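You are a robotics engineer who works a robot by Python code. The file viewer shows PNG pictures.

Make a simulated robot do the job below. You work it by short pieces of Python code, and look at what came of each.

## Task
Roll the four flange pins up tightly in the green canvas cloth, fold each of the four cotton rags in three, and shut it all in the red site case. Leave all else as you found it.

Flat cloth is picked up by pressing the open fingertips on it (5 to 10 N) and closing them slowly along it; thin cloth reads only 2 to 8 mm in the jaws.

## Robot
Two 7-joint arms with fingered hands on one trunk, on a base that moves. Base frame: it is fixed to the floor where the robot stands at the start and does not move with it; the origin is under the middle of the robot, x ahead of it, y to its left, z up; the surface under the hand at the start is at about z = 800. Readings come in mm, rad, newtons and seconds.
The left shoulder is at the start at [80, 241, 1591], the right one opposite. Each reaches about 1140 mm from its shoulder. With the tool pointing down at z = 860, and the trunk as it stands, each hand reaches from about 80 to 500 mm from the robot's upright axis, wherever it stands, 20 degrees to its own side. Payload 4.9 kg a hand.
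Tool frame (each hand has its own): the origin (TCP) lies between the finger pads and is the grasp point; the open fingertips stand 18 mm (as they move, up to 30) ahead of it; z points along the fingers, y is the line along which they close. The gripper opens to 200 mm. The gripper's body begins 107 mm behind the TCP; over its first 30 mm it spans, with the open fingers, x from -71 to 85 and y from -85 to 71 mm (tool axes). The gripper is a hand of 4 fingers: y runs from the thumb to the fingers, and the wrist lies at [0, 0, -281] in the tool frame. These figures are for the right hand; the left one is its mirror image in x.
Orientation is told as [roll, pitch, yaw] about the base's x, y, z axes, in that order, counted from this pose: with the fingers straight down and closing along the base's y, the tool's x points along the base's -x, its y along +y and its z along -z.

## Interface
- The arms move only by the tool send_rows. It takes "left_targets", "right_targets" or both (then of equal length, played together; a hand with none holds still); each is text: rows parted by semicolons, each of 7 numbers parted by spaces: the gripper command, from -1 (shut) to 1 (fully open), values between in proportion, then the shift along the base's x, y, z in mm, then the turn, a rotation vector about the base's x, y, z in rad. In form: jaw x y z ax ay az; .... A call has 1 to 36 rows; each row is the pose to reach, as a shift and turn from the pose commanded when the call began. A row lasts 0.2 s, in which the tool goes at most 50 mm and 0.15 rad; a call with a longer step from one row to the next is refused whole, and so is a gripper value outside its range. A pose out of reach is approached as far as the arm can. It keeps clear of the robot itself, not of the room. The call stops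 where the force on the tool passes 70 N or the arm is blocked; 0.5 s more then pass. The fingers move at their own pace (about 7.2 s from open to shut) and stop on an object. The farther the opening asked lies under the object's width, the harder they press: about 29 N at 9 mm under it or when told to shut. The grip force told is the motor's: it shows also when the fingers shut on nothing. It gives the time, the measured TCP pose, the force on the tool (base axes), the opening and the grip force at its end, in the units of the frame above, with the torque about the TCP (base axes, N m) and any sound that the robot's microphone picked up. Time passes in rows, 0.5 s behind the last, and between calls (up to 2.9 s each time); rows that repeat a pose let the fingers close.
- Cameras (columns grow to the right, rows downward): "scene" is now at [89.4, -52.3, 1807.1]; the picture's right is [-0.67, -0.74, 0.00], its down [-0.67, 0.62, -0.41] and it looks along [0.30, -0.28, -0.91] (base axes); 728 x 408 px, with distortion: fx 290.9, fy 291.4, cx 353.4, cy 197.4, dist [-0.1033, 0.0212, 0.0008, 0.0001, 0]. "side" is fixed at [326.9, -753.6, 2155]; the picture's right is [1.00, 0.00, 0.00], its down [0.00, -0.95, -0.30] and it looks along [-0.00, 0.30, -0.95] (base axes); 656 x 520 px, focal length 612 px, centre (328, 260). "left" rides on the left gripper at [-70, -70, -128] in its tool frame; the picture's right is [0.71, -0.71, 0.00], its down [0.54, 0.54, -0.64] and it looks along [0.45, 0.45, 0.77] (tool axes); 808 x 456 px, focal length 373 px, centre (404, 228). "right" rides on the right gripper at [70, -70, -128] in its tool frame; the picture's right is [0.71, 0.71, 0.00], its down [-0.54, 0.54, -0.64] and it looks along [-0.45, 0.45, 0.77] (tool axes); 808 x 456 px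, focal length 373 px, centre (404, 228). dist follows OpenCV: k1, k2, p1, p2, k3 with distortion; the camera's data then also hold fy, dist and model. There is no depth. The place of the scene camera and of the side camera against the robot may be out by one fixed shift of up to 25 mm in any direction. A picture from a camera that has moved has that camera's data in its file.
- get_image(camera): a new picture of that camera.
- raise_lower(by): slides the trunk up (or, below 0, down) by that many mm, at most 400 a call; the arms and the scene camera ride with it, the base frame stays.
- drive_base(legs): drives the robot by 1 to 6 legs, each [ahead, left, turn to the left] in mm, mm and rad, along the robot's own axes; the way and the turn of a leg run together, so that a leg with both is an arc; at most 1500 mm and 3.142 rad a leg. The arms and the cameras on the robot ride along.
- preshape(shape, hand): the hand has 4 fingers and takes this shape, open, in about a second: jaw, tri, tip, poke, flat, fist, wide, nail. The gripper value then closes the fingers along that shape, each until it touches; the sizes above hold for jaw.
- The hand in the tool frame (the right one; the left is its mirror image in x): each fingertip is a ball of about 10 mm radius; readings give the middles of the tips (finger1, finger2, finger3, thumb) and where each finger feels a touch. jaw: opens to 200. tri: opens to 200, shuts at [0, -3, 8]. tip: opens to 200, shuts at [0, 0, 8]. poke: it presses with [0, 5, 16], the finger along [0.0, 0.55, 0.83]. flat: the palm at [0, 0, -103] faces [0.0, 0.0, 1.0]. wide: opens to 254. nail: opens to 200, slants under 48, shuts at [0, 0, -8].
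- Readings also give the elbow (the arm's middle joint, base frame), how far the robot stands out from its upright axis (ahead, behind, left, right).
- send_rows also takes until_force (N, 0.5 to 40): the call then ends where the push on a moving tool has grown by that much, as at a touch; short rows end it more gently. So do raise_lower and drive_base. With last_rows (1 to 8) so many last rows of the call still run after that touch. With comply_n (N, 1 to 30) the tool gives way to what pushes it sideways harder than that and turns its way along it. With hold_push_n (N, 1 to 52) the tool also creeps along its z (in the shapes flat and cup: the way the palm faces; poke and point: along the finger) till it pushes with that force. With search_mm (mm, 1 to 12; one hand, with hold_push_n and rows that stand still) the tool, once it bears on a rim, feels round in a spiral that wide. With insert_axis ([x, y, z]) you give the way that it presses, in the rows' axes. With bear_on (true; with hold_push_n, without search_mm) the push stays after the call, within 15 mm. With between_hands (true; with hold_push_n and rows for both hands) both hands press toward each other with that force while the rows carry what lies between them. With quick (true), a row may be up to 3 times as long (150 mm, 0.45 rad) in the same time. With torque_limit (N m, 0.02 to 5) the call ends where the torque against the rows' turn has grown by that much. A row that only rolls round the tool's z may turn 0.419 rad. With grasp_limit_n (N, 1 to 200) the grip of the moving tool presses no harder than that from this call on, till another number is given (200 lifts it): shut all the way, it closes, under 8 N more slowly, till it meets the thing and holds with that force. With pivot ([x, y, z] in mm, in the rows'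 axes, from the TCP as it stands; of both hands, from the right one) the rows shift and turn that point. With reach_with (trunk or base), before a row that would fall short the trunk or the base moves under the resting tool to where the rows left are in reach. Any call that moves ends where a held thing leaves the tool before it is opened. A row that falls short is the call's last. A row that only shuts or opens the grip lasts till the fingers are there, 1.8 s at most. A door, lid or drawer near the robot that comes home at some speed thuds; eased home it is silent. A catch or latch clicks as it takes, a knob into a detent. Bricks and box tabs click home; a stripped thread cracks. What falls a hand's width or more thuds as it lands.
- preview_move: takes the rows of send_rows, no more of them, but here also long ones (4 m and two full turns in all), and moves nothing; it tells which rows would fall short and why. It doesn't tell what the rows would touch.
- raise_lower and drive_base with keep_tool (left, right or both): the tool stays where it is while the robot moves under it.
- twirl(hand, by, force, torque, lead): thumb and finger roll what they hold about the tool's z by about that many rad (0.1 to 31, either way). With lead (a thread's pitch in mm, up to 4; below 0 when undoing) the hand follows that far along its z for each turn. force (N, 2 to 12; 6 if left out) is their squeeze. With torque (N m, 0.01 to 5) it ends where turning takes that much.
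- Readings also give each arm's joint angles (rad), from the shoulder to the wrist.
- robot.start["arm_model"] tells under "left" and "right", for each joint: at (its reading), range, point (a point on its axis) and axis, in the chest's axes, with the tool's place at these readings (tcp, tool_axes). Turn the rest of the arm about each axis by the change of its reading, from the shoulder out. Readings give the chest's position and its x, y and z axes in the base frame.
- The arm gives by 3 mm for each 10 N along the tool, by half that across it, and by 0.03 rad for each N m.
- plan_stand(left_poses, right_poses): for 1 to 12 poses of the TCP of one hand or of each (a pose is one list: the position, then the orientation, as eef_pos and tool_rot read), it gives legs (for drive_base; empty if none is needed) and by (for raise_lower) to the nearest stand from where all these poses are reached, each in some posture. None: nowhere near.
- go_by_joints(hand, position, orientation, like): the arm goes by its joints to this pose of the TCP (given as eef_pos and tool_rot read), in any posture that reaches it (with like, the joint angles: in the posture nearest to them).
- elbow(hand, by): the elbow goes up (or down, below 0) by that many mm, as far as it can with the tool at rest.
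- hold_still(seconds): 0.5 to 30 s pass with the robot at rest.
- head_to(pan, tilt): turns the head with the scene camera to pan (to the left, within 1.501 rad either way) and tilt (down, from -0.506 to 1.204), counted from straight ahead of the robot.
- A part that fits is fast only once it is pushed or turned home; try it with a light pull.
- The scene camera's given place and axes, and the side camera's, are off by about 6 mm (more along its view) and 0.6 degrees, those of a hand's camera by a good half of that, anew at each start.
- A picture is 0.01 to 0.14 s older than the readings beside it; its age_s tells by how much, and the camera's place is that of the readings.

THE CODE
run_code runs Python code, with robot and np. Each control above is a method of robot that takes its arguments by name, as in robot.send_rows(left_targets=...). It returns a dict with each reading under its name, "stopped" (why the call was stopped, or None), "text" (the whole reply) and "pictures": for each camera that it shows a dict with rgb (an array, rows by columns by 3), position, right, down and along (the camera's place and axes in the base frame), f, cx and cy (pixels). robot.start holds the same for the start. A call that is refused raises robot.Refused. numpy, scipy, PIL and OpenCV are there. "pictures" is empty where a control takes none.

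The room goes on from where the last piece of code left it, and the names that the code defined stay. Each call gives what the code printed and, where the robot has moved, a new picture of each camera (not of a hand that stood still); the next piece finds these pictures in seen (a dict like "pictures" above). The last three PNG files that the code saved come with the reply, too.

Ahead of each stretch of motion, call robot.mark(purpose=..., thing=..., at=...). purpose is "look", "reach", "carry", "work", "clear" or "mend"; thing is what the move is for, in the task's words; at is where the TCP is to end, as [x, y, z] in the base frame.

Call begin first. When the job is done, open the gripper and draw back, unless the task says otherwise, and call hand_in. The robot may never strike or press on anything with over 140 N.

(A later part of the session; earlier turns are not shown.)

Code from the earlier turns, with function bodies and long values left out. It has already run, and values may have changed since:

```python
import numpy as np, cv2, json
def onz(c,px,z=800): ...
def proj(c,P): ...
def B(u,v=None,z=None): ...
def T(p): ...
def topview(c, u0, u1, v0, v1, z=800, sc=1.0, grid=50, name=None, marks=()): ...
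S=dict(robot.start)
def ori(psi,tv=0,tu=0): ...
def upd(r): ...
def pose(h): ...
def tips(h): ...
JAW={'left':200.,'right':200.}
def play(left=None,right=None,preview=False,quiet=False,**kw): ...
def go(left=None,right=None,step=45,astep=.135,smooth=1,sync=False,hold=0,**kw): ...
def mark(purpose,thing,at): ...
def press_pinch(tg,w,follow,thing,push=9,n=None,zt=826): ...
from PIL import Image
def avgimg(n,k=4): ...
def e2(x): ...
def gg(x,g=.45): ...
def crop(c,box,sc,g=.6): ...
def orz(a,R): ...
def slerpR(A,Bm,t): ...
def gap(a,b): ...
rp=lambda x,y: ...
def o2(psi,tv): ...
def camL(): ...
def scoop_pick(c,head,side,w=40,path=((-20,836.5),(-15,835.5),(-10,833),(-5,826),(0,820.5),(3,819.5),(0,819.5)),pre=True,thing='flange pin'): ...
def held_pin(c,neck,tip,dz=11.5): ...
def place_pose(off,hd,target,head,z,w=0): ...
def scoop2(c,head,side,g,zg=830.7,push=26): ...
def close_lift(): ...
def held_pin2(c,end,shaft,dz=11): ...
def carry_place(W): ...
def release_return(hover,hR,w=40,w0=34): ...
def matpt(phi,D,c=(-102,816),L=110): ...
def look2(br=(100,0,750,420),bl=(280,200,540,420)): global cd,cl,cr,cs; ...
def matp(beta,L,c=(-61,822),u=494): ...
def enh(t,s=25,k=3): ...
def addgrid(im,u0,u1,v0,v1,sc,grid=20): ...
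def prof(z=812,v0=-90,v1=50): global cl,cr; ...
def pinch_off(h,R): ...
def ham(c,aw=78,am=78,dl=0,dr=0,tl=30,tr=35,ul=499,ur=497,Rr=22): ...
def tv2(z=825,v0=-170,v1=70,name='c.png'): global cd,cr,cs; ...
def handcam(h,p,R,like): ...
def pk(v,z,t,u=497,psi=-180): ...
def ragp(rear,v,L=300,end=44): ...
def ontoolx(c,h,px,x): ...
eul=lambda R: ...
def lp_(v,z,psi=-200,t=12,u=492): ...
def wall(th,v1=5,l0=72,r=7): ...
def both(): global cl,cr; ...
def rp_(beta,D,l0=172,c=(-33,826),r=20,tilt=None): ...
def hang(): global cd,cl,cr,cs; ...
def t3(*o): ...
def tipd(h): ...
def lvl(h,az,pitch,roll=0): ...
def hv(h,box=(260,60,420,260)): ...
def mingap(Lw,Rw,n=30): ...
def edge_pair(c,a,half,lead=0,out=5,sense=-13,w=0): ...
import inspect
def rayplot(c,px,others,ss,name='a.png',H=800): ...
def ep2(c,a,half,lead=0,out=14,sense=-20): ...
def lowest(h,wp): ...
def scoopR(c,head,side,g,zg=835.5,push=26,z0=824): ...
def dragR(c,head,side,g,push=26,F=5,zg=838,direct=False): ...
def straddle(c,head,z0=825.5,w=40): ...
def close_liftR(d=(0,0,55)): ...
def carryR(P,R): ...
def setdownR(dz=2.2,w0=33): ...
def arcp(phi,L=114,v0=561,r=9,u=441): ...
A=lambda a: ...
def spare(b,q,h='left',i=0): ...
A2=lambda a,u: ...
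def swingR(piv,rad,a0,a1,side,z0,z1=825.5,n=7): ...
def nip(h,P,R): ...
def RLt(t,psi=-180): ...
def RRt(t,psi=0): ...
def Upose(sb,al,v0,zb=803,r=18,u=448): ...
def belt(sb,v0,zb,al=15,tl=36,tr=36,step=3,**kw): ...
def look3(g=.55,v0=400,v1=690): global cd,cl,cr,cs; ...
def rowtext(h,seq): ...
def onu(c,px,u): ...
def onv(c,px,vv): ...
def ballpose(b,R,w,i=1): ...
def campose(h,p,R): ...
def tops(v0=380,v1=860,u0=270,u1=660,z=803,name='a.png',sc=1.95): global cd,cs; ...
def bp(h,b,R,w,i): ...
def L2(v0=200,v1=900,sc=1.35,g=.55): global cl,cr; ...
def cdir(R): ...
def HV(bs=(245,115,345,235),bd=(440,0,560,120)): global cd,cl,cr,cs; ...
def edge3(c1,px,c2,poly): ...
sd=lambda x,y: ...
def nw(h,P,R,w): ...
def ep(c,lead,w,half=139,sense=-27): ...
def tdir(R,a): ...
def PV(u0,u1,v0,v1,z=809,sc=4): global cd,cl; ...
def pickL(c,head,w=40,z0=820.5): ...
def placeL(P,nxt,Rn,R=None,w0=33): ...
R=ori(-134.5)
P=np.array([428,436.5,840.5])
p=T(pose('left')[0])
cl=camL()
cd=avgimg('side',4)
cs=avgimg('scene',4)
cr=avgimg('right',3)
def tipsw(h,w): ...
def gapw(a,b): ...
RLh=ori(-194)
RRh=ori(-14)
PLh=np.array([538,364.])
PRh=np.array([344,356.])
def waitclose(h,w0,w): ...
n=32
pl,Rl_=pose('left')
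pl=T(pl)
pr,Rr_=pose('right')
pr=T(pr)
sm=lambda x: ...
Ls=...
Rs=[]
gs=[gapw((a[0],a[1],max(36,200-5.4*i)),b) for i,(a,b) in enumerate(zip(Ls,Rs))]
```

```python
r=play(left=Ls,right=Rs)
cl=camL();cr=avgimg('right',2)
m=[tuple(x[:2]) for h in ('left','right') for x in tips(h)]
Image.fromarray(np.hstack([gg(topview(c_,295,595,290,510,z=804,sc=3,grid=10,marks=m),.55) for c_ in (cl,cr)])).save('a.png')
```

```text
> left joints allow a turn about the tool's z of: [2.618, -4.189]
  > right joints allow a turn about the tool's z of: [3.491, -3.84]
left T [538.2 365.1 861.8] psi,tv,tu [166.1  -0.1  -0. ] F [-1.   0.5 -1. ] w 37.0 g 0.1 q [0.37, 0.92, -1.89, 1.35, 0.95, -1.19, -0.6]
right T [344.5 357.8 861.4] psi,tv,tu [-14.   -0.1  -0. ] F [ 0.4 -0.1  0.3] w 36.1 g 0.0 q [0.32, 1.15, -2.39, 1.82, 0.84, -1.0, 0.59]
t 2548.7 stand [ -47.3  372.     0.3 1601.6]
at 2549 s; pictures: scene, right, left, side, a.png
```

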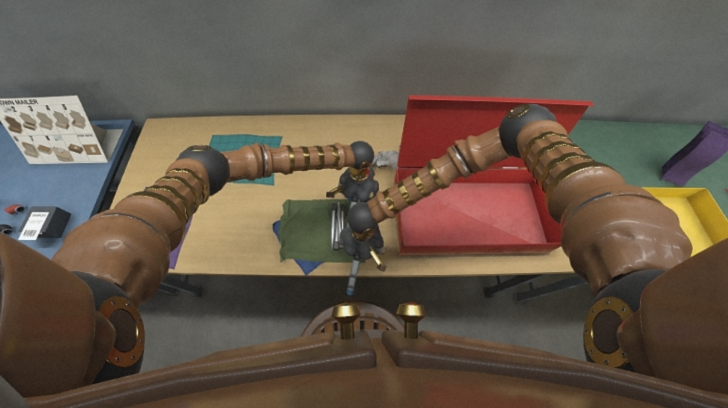

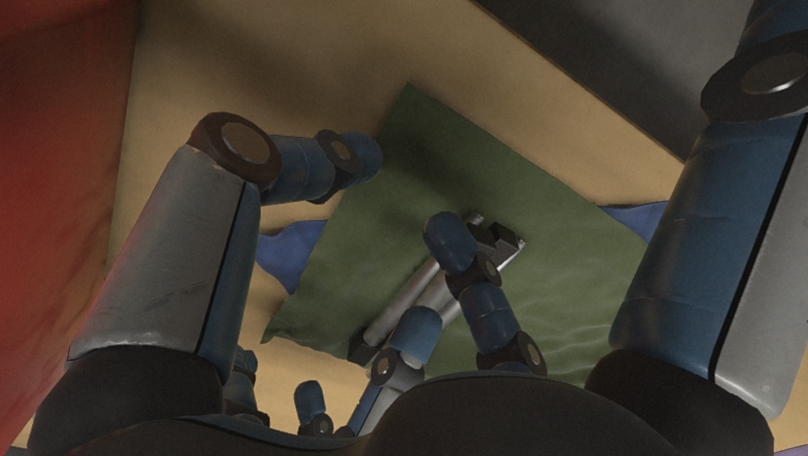

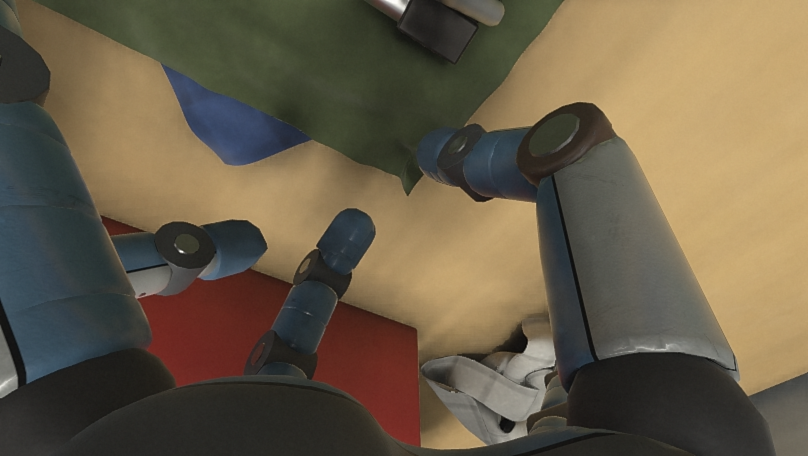

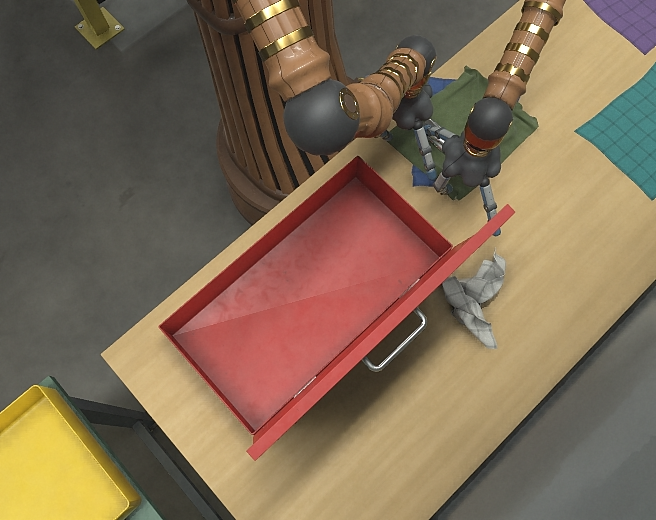

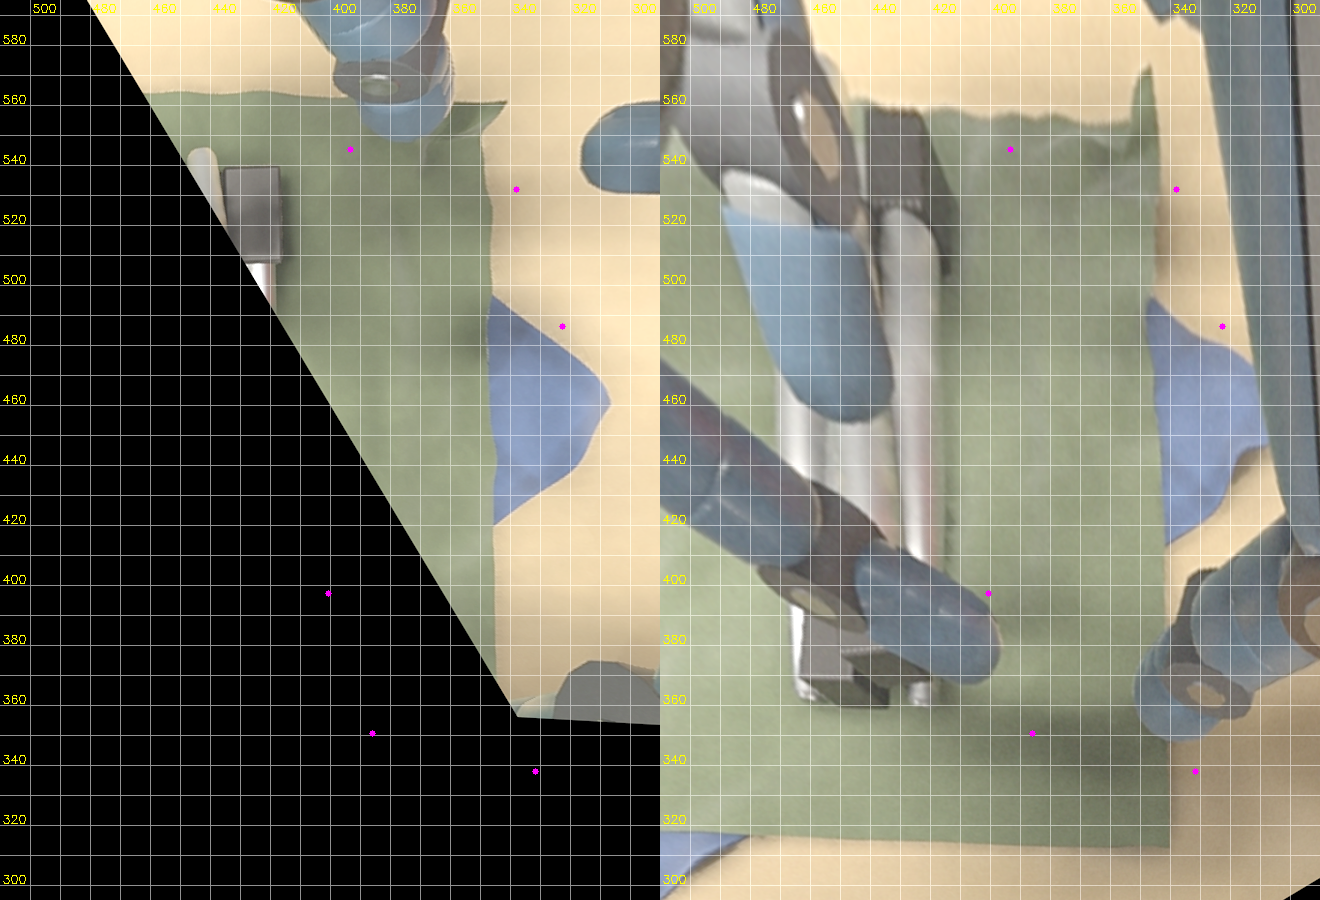

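```python
dv=(0.24,0.97)
press_pinch({'left':((536,356),RLh,dv),'right':((342,349),RRh,dv)},36,11,'green canvas cloth',push=10,zt=826.5)
print(tipd('left'),tipd('right'))
pl=T(pose('left')[0]);pr=T(pose('right')[0])
mark('work','green canvas cloth',pr+[0,14,26])
r=go(left=[(pl+[-1,3,10],RLh,0),(pl+[-2,14,26],RLh,0)],right=[(pr+[-1,3,10],RRh,0),(pr+[-2,14,26],RRh,0)],sync=True,step=7,grasp_limit_n=12)
L2(280,560,2.4)
print(tipd('left'),tipd('right'))
```

```text
{'left': (np.float64(818.9), np.float64(11.2)), 'right': (np.float64(818.7), np.float64(11.1))}
  > left_mean force: [-2.55, -0.46, 10.9]
  > left_touch: [-, [1.4, 11.1, 21.7], -, -]
  > right_mean force: [-2.23, -1.33, 9.87]
  > left joints allow a turn about the tool's z of: [2.443, -4.189]
  > right joints allow a turn about the tool's z of: [3.491, -3.665]
left T [538.9 365.  821.4] psi,tv,tu [165.6   0.3  -0.3] F [-1.2 -1.2  8.4] w 0.0 g 6.7 q [0.33, 0.87, -1.87, 1.23, 0.95, -1.12, -0.67]
right T [345.  360.8 818.7] psi,tv,tu [-14.    0.4  -0. ] F [-0.6 -0.8  8.5] w 0.0 g 6.9 q [0.32, 1.07, -2.38, 1.7, 0.83, -0.96, 0.52]
t 2554.2 stand [ -47.3  372.1    0.3 1599.9]
left [[-126.9, -0.3, -1.2], [0.4, 11.9, 9.8], [129.1, -0.8, 0.1], [0.1, -6.7, 9.1]]
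right [[130.0, 0.3, -1.4], [0.2, 10.1, 7.1], [-129.1, 0.5, -1.2], [0.0, -3.3, 7.0]]
18.6 13.4
  > left joints allow a turn about the tool's z of: [2.618, -4.189]
  > right joints allow a turn about the tool's z of: [3.316, -3.84]
left T [536.8 380.6 843.3] psi,tv,tu [166.1   0.    0.4] F [-2.   1.7 -0.5] w 0.0 g 12.0 q [0.39, 0.9, -1.89, 1.33, 0.92, -1.18, -0.63]
right T [342.5 374.4 841.6] psi,tv,tu [-14.   -0.1  -0. ] F [-0.2 -0.5 -0.9] w 0.8 g 3.3 q [0.31, 1.09, -2.35, 1.75, 0.83, -1.01, 0.55]
t 2556.1 stand [ -47.3  372.     0.3 1599.9]
[[533.6580271898748, 369.57812985408106, 833.4205605164132], [538.5189756449905, 387.11860521694484, 834.246940671956]] [[344.64358373242527, 385.30893482799956, 834.2988146007951], [341.4082115597146, 368.59532104709234, 833.6006159995947]] [-2.   1.7 -0.5] [-0.2 -0.5 -0.9]
18.2 17.0
at 2556 s; pictures: scene, right, left, side, a.png, b.png
```

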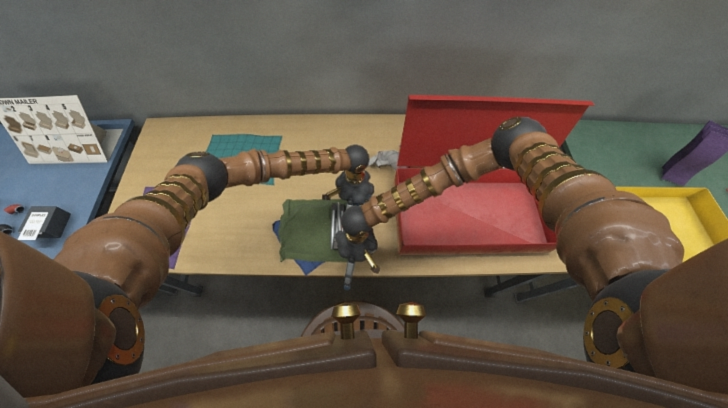

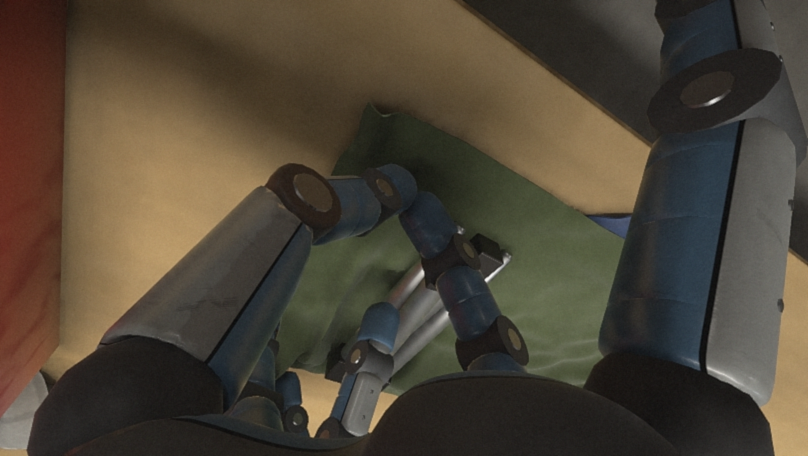

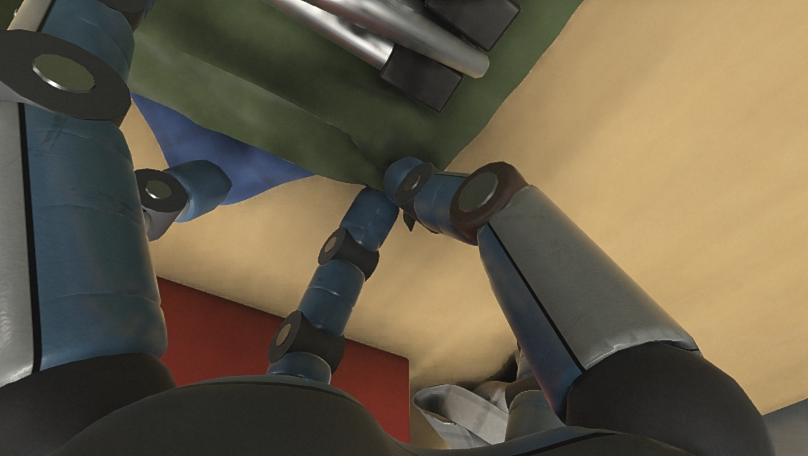

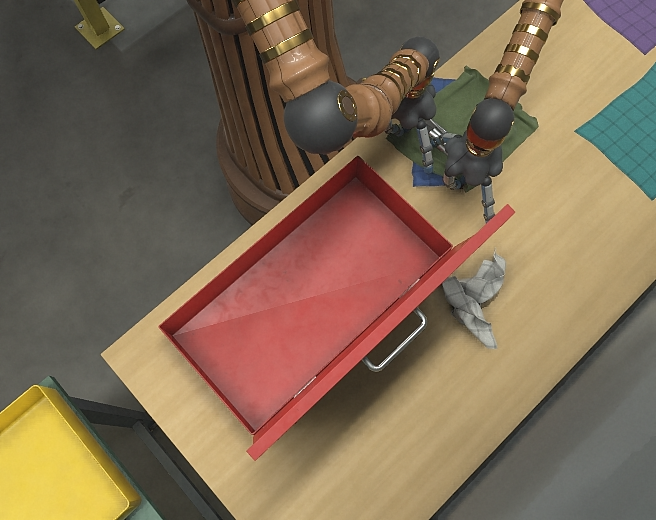

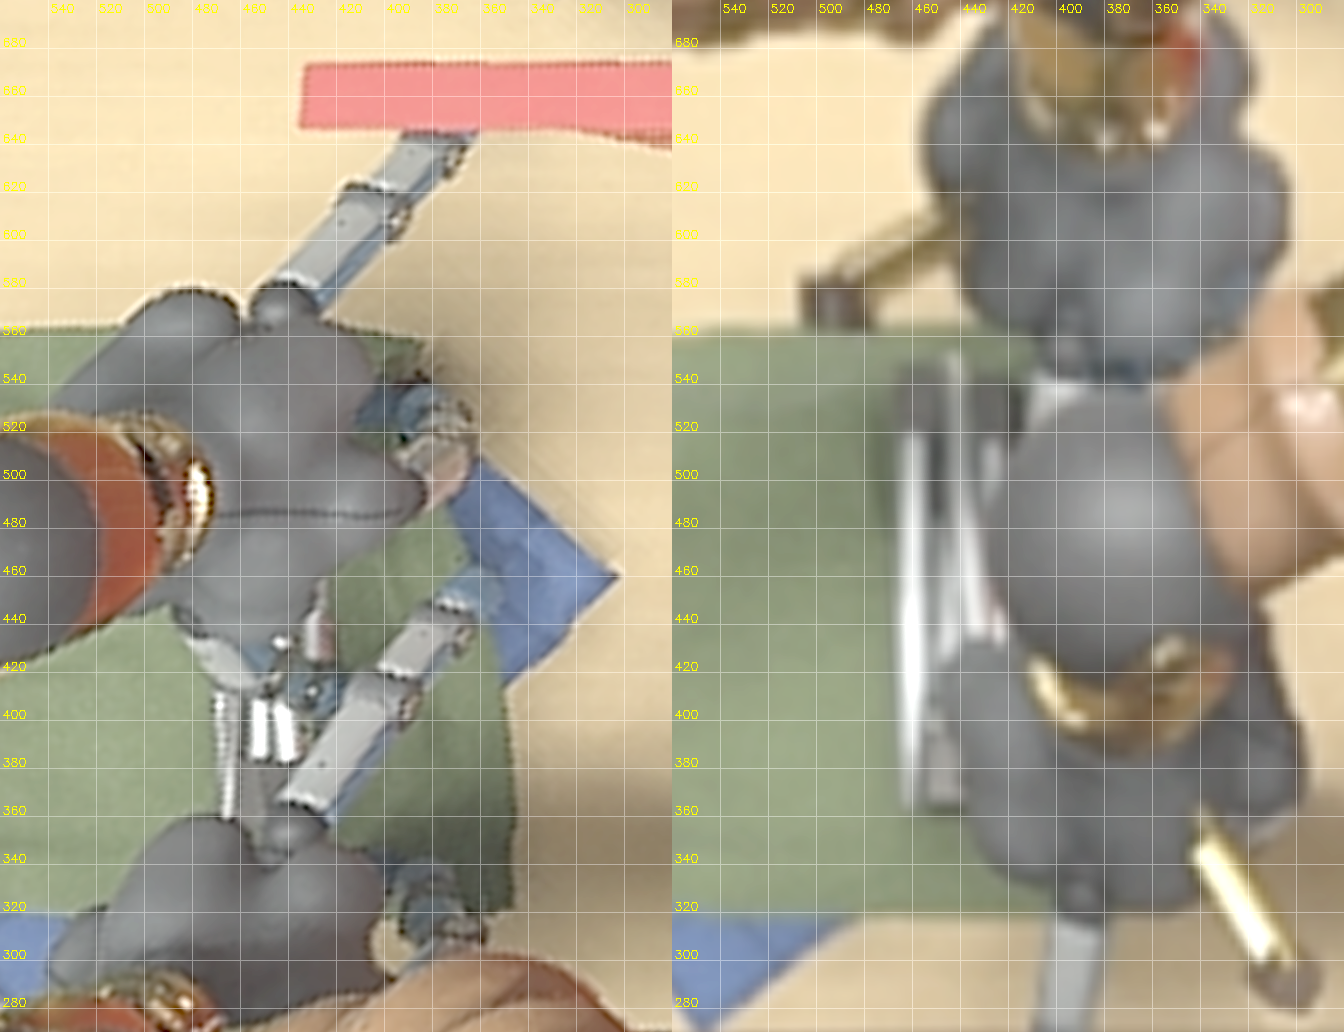

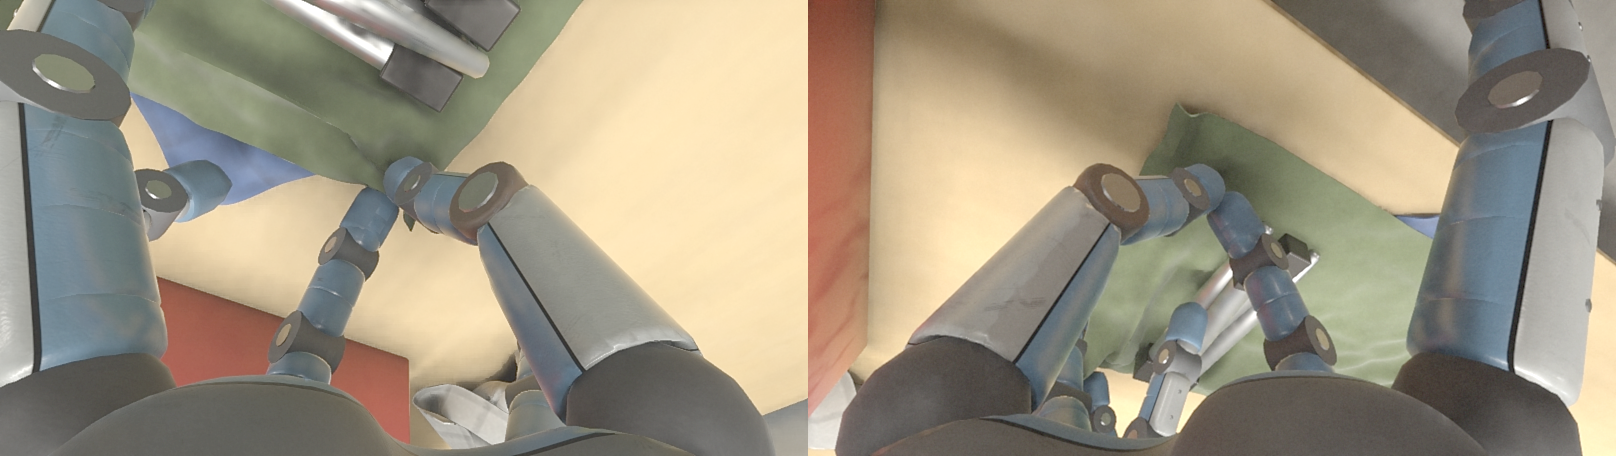

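```python
pl=T(pose('left')[0]);pr=T(pose('right')[0])
Lw=[nip('left',(536,395,850),RLh),nip('left',(537,420,859),RLh),nip('left',(537,436,856),RLh)]
Rw=[(pr+[0,-12,2],RRh,16),((350,335,838),ori(-18),30),((362,322,830),ori(-20),36)]
print(min(mingap(Lw,Rw)))
mark('mend','green canvas cloth',Rw[-1][0])
r=go(left=Lw,right=Rw,sync=True,step=9,hold=2)
L2(280,560,2.4)
```

```text
(55, 193)
  > left_mean force: [0.29, 0.25, -0.84]
  > right_mean force: [0.01, 1.91, -0.43]
  > left joints allow a turn about the tool's z of: [2.618, -4.363]
  > right joints allow a turn about the tool's z of: [3.491, -3.665]
left T [537.8 438.1 865.3] psi,tv,tu [166.1   0.   -0.1] F [-0.   0.4 -1.1] w 0.0 g 11.9 q [0.55, 0.94, -1.96, 1.45, 0.93, -1.19, -0.66]
right T [362.2 321.9 830.2] psi,tv,tu [-19.7   0.2   0.2] F [-1.4  1.4 -0.3] w 36.3 g 0.0 q [0.42, 1.1, -2.41, 1.75, 0.82, -0.96, 0.56]
t 2559.3 stand [ -47.3  372.     0.3 1601.3]
[[534.679459710198, 426.9650973961148, 855.5230195846601], [539.5404158591895, 444.51248301857873, 856.1866182089273]] [[371.2289337647932, 346.8243031850056, 821.9526825415073], [352.64004259461814, 296.44048055187096, 822.5472764669914]] [-0.   0.4 -1.1] [-1.4  1.4 -0.3]
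at 2559 s; pictures: scene, right, left, side, a.png, b.png
```

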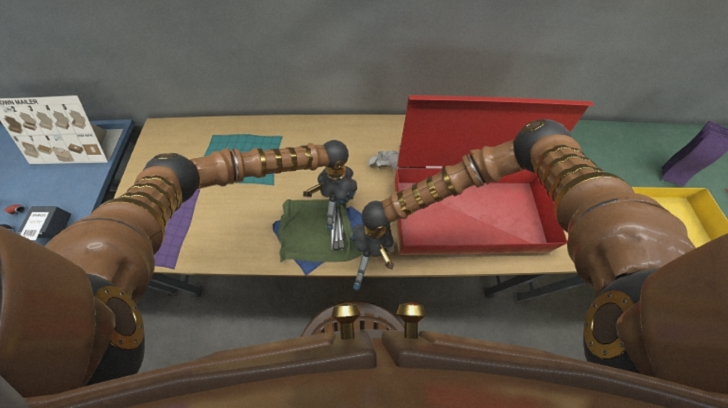

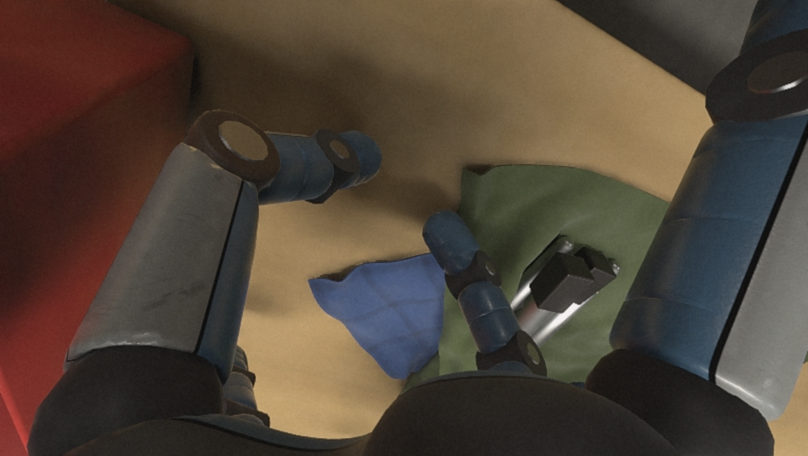

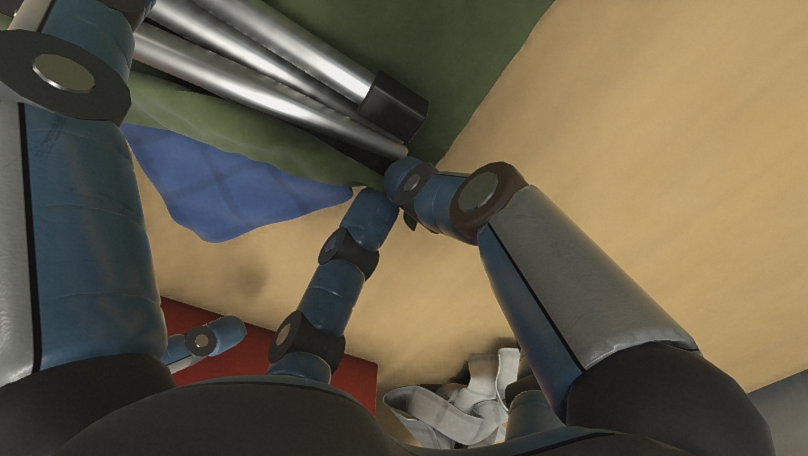

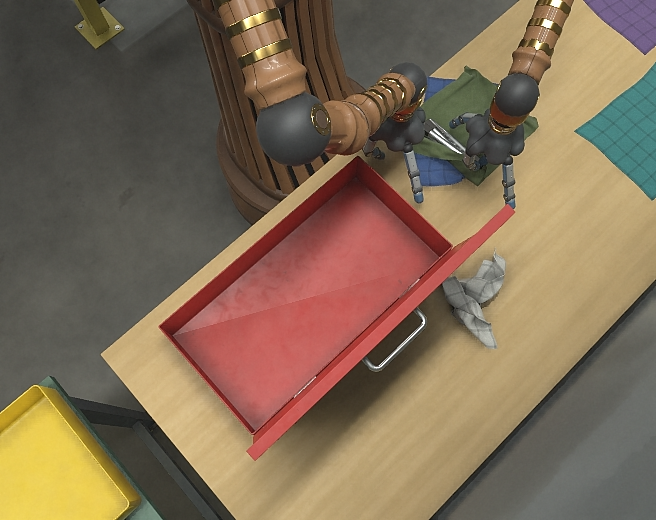

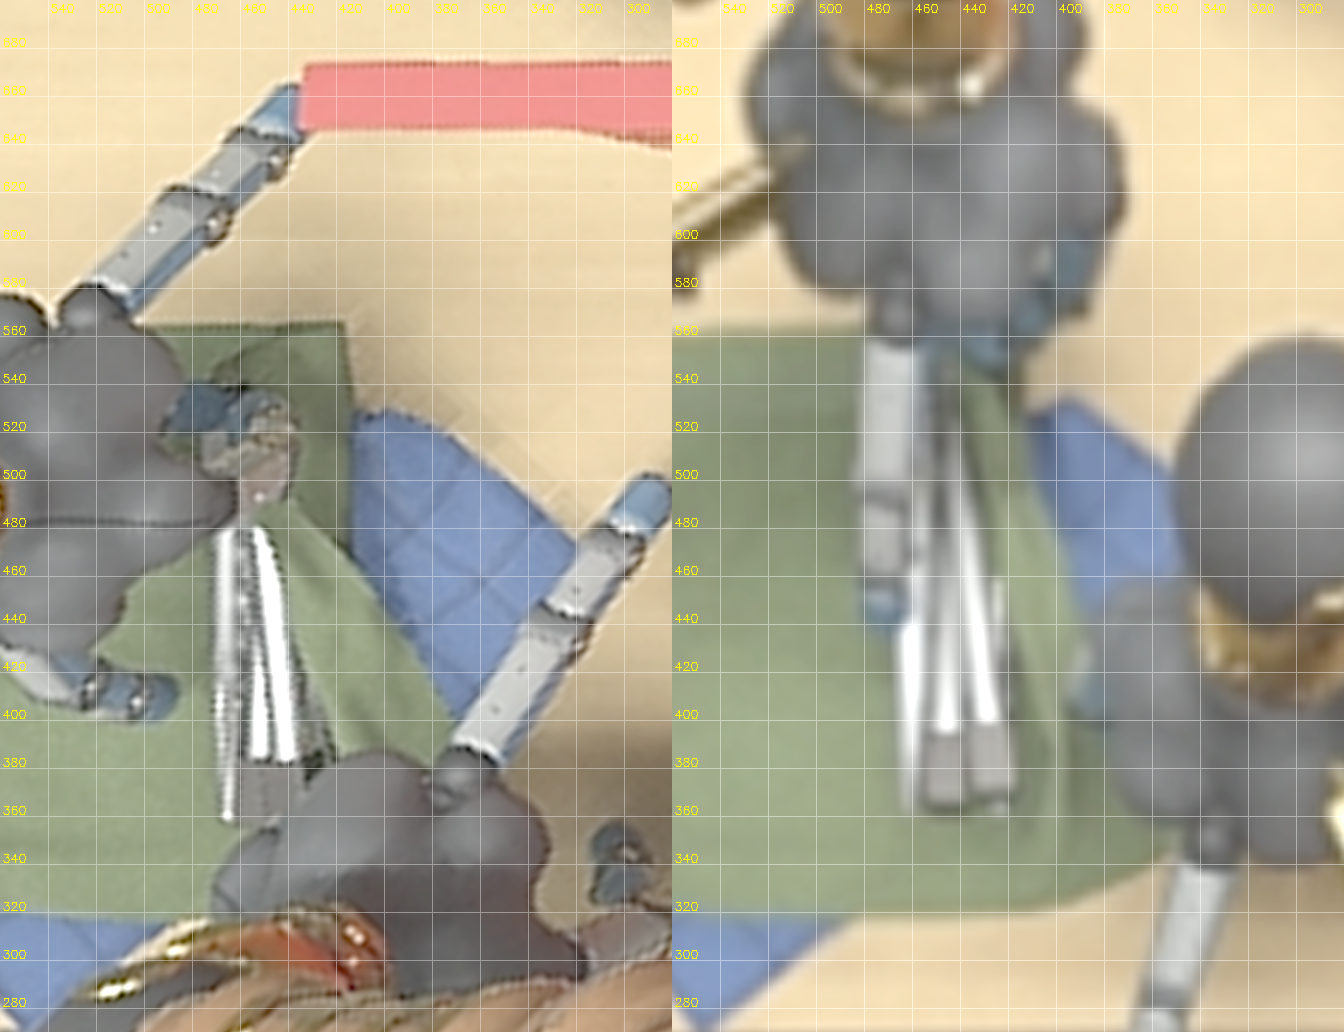

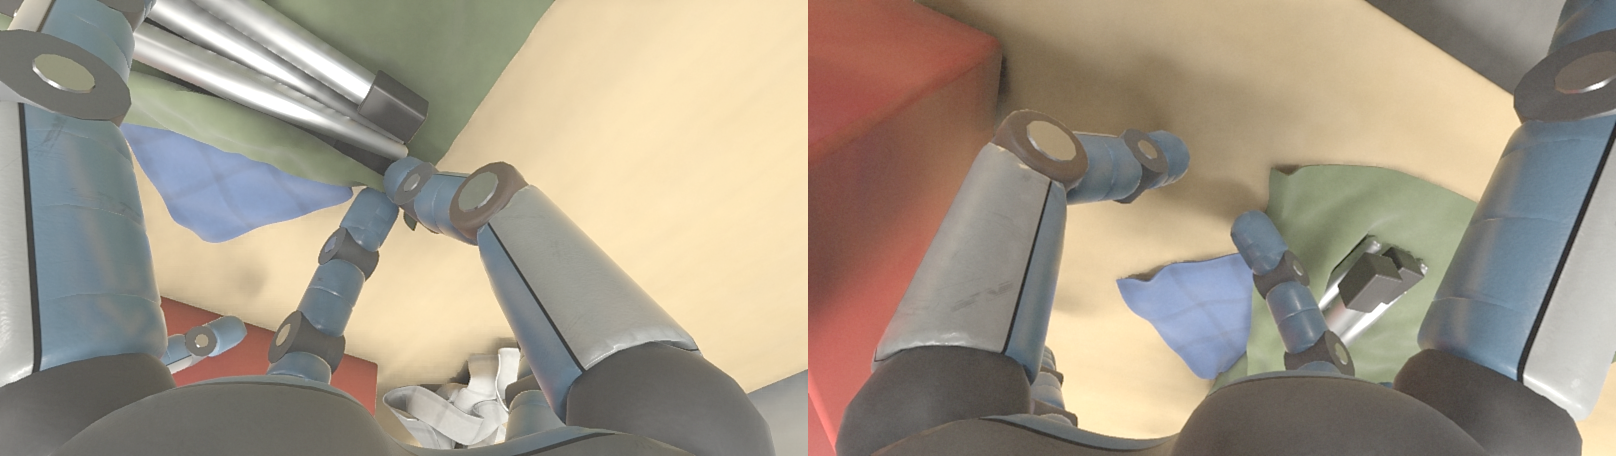

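```python
poly=[tuple(proj(cd,B(np.array([[u_,v_,803.]])))[0]) for u_,v_ in [(491,441),(465,414),(435,391),(400,369),(370,355)]]
for px in [(441,300),(440,330),(439,360),(444,265)]:
    print(px,edge3(cr,px,cd,poly))
Image.fromarray(np.hstack([crop(cr,(380,140,640,400),3.2,.4),crop(cd,(410,120,500,210),9.25,.5)[:832]])).save('a.png')
print(T(onz(cr,(465,168),806)))
```

```text
(441, 300) (array([421., 374., 817.]), 0.2, array([422.6, 154.9]))
(440, 330) (array([442., 384., 822.]), 0.2, array([431.9, 157. ]))
(439, 360) (array([461., 393., 830.]), 0.2, array([440.7, 158.3]))
(444, 265) (array([400., 365., 811.]), 0.1, array([413.5, 152.7]))
[343.  344.7 806. ]
at 2559 s; pictures: a.png
```

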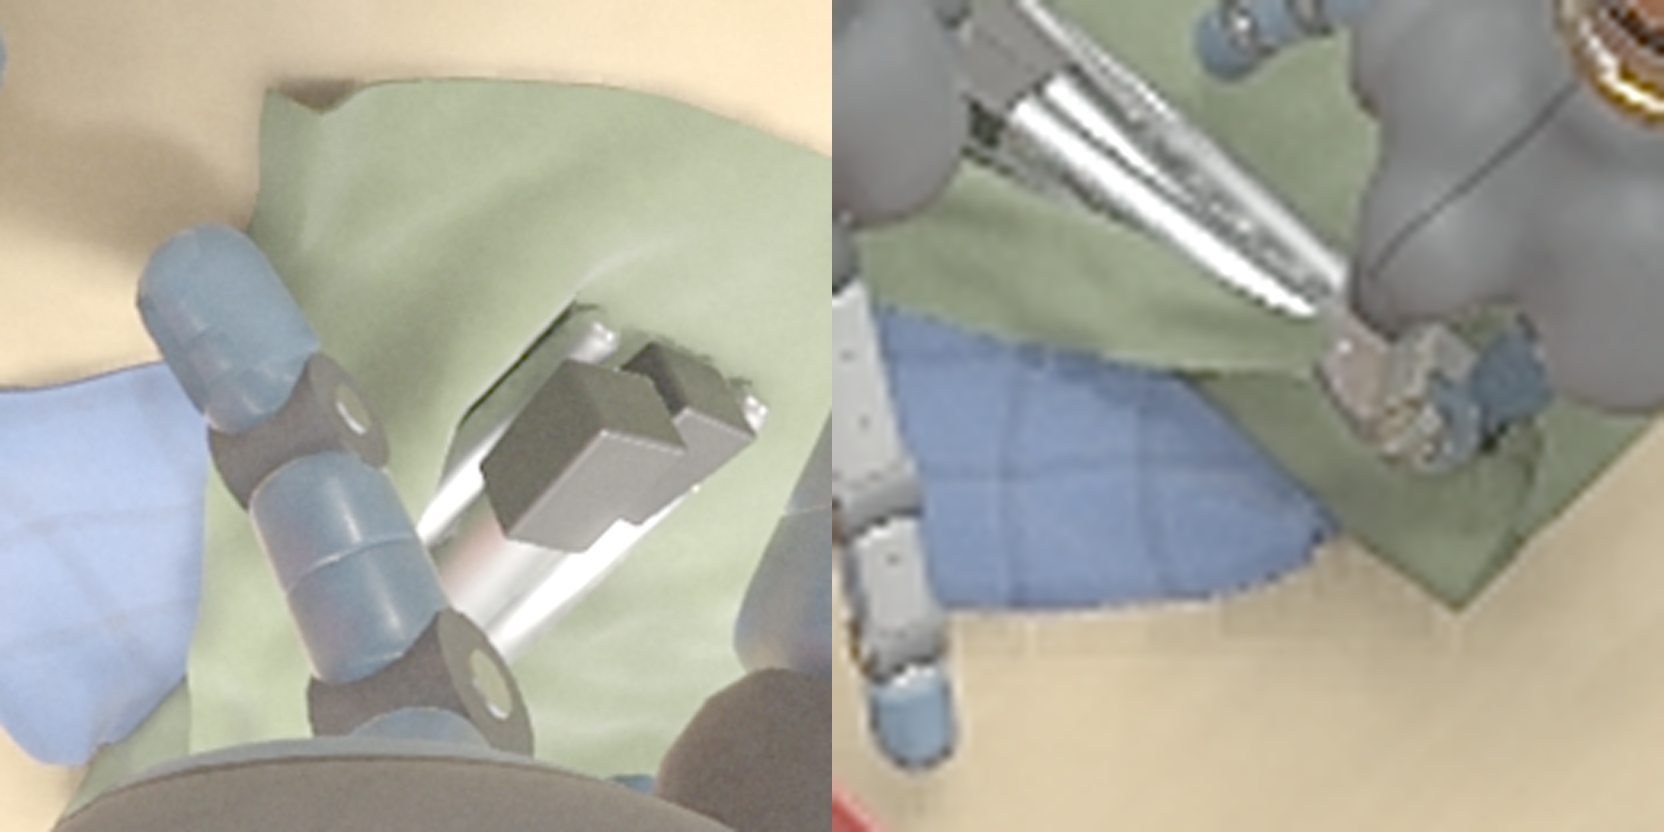

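```python
def gl(Lw,Rw):
    return [gapw((a[0],a[1],a[2]),(b[0],b[1],b[2])) for a,b in zip(Lw,Rw)]
RLh2=orz(-14,RLt(20))
for yaw,tl in [(-25,15),(-25,25),(-35,20),(-15,22)]:
    Rs_=orz(yaw,RRt(tl))
    Ps=[(420,340,832),(450,360,817.5),(453,386,817.5),(430,391,826),(400,394,840),(378,403,853),(368,425,858)]
    Rw=[nw('right',P,Rs_,3) for P in Ps];Lw=[nip('left',(537,440,855),RLh2)]*len(Rw)
    print(yaw,tl,gl(Lw,Rw),(Rw[1][0]+tdir(Rs_,[-150,0,-12])).round(),(Rw[1][0]+tdir(Rs_,[0,-83,-70])).round())
```

```text
-25 15 [97, 67, 61, 75, 64, 55, 38] [584. 292. 837.] [408. 269. 871.]
-25 25 [104, 73, 65, 82, 73, 66, 49] [582. 289. 836.] [404. 262. 853.]
-35 20 [96, 66, 58, 80, 72, 64, 46] [569. 268. 836.] [390. 274. 862.]
-15 22 [106, 76, 70, 75, 68, 63, 48] [593. 314. 836.] [423. 257. 859.]
at 2559 s; pictures: none, as the robot has not moved
```

```python
Rs_=orz(-25,RRt(20))
Ps=[(415,335,834),(450,358,820),(454,386,819),(431,391,827),(400,394,840),(378,403,853),(368,420,857)]
Rw=[nw('right',P,Rs_,3) for P in Ps];Lw=[nip('left',(537,440,856),RLh2)]*len(Rw)
mark('work','green canvas cloth',Rw[-1][0])
go(left=Lw[:1],right=Rw[:1],step=12,quiet=True)
r=go(right=Rw[1:],step=9,hold=1)
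L2(280,560,2.4)
```

```text
> right joints allow a turn about the tool's z of: [3.316, -4.363]
right T [366.7 417.7 864.5] psi,tv,tu [-23.8  -8.5  18. ] F [ 0.3 -0.7  0.3] w 0.0 g 2.9 q [0.58, 0.97, -2.34, 1.84, 0.45, -0.88, 0.72]
t 2566.2 stand [ -47.3  372.     0.3 1600.5]
[[534.4981662936285, 431.1177855094563, 858.616944893958], [538.9514876640947, 448.57859510261324, 853.1636837482885]] [[371.3879803251831, 426.64277045081104, 860.0748265715957], [363.53948591720035, 412.05557931710337, 854.9411154035863]] [-2.  -0.1 -1.1] [ 0.3 -0.7  0.3]
at 2566 s; pictures: scene, right, left, side, a.png, b.png
```

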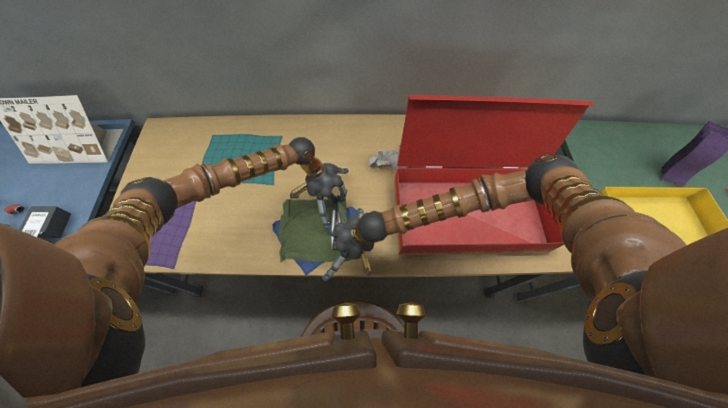

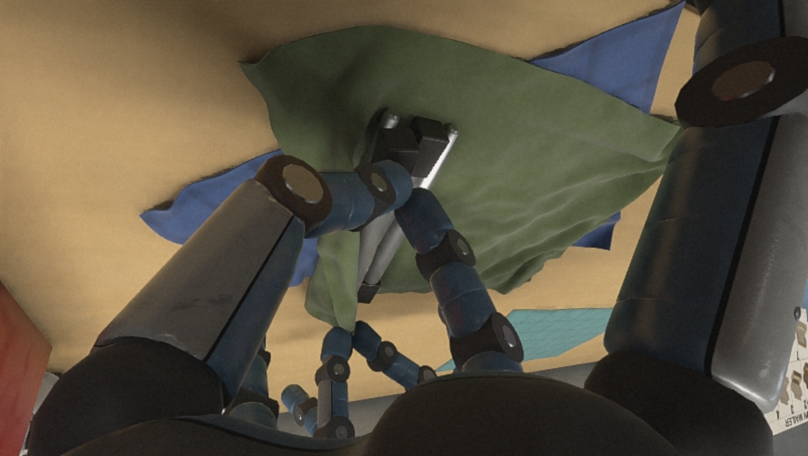

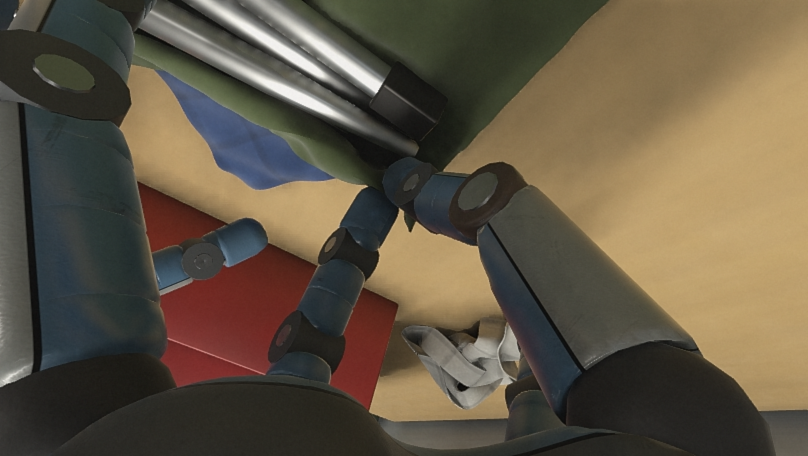

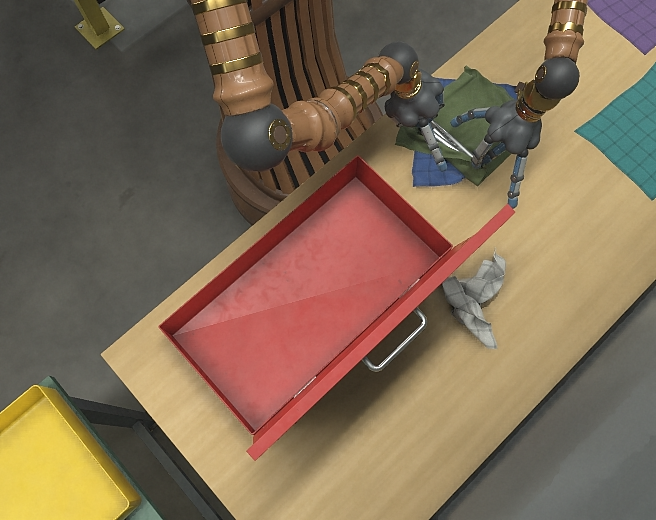

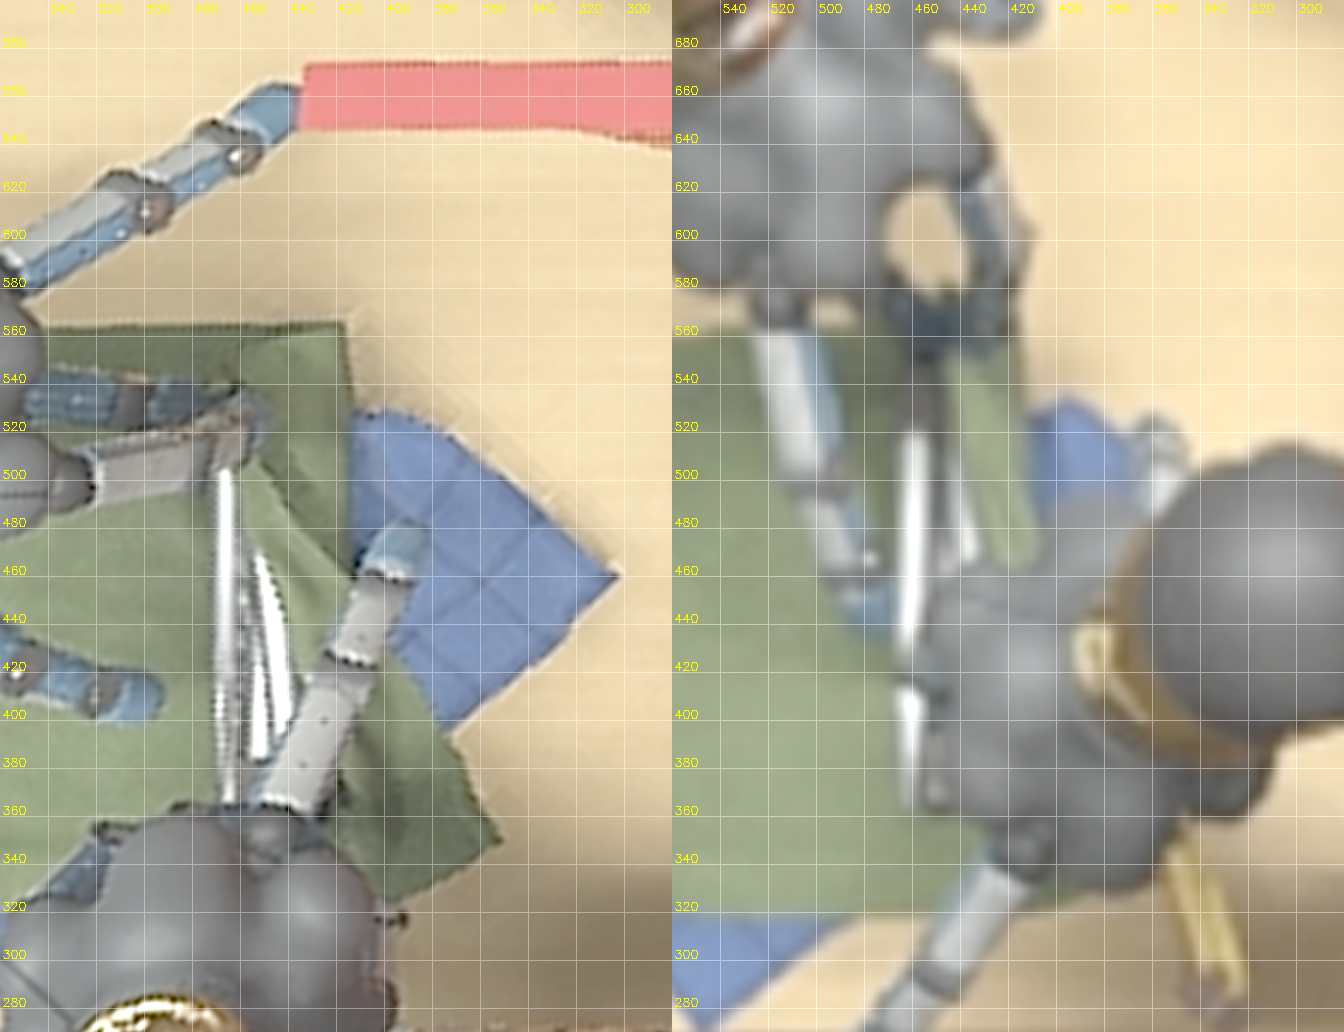

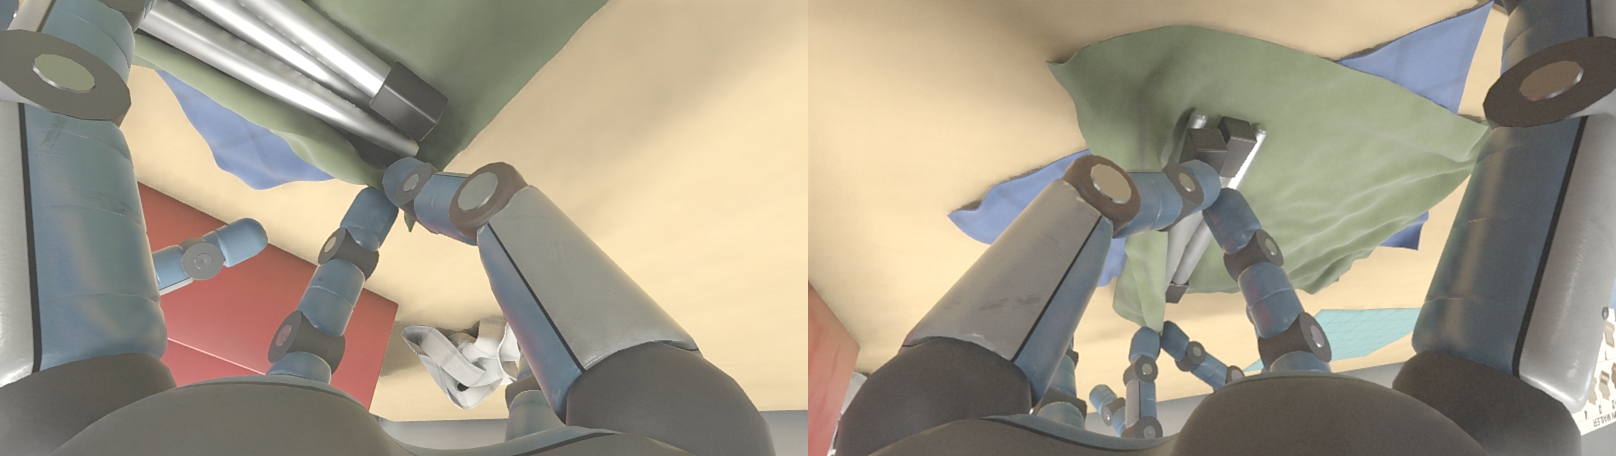

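```python
Rn=orz(9,ori(0,-20,0));cN=np.array([348.5,393])
def tcp_for(mid,R): return np.array(mid,float)-tdir(R,[0,0,8])
W=[(tcp_for((352,402,858),Rn),slerpR(Rs_,Rn,.6),30),(tcp_for((*cN,842),Rn),Rn,41)]
pL=(T(pose('left')[0]),pose('left')[1],0)
print(gl([pL]*3,W+[(tcp_for((*cN,813),Rn),Rn,41)]),[(W[1][0]+tdir(Rn,a)).round() for a in ([150,0,-12],[-150,0,-12],[0,30.5,8],[0,-30.5,8])])
go(right=W+[(tcp_for((*cN,813),Rn),Rn,41)],preview=True)
```

```text
[45, 49, 52] [array([203., 370., 809.]), array([481., 414., 912.]), array([344., 423., 842.]), array([353., 363., 842.])]
every row is in reach
right fingertips at the last pose, as now bent (base frame): [[424.0, 93.0, 778.0], [529.0, 22.0, 814.0], [619.0, -58.0, 867.0], [519.0, 8.0, 814.0]]
at 2566 s; pictures: scene, side
```

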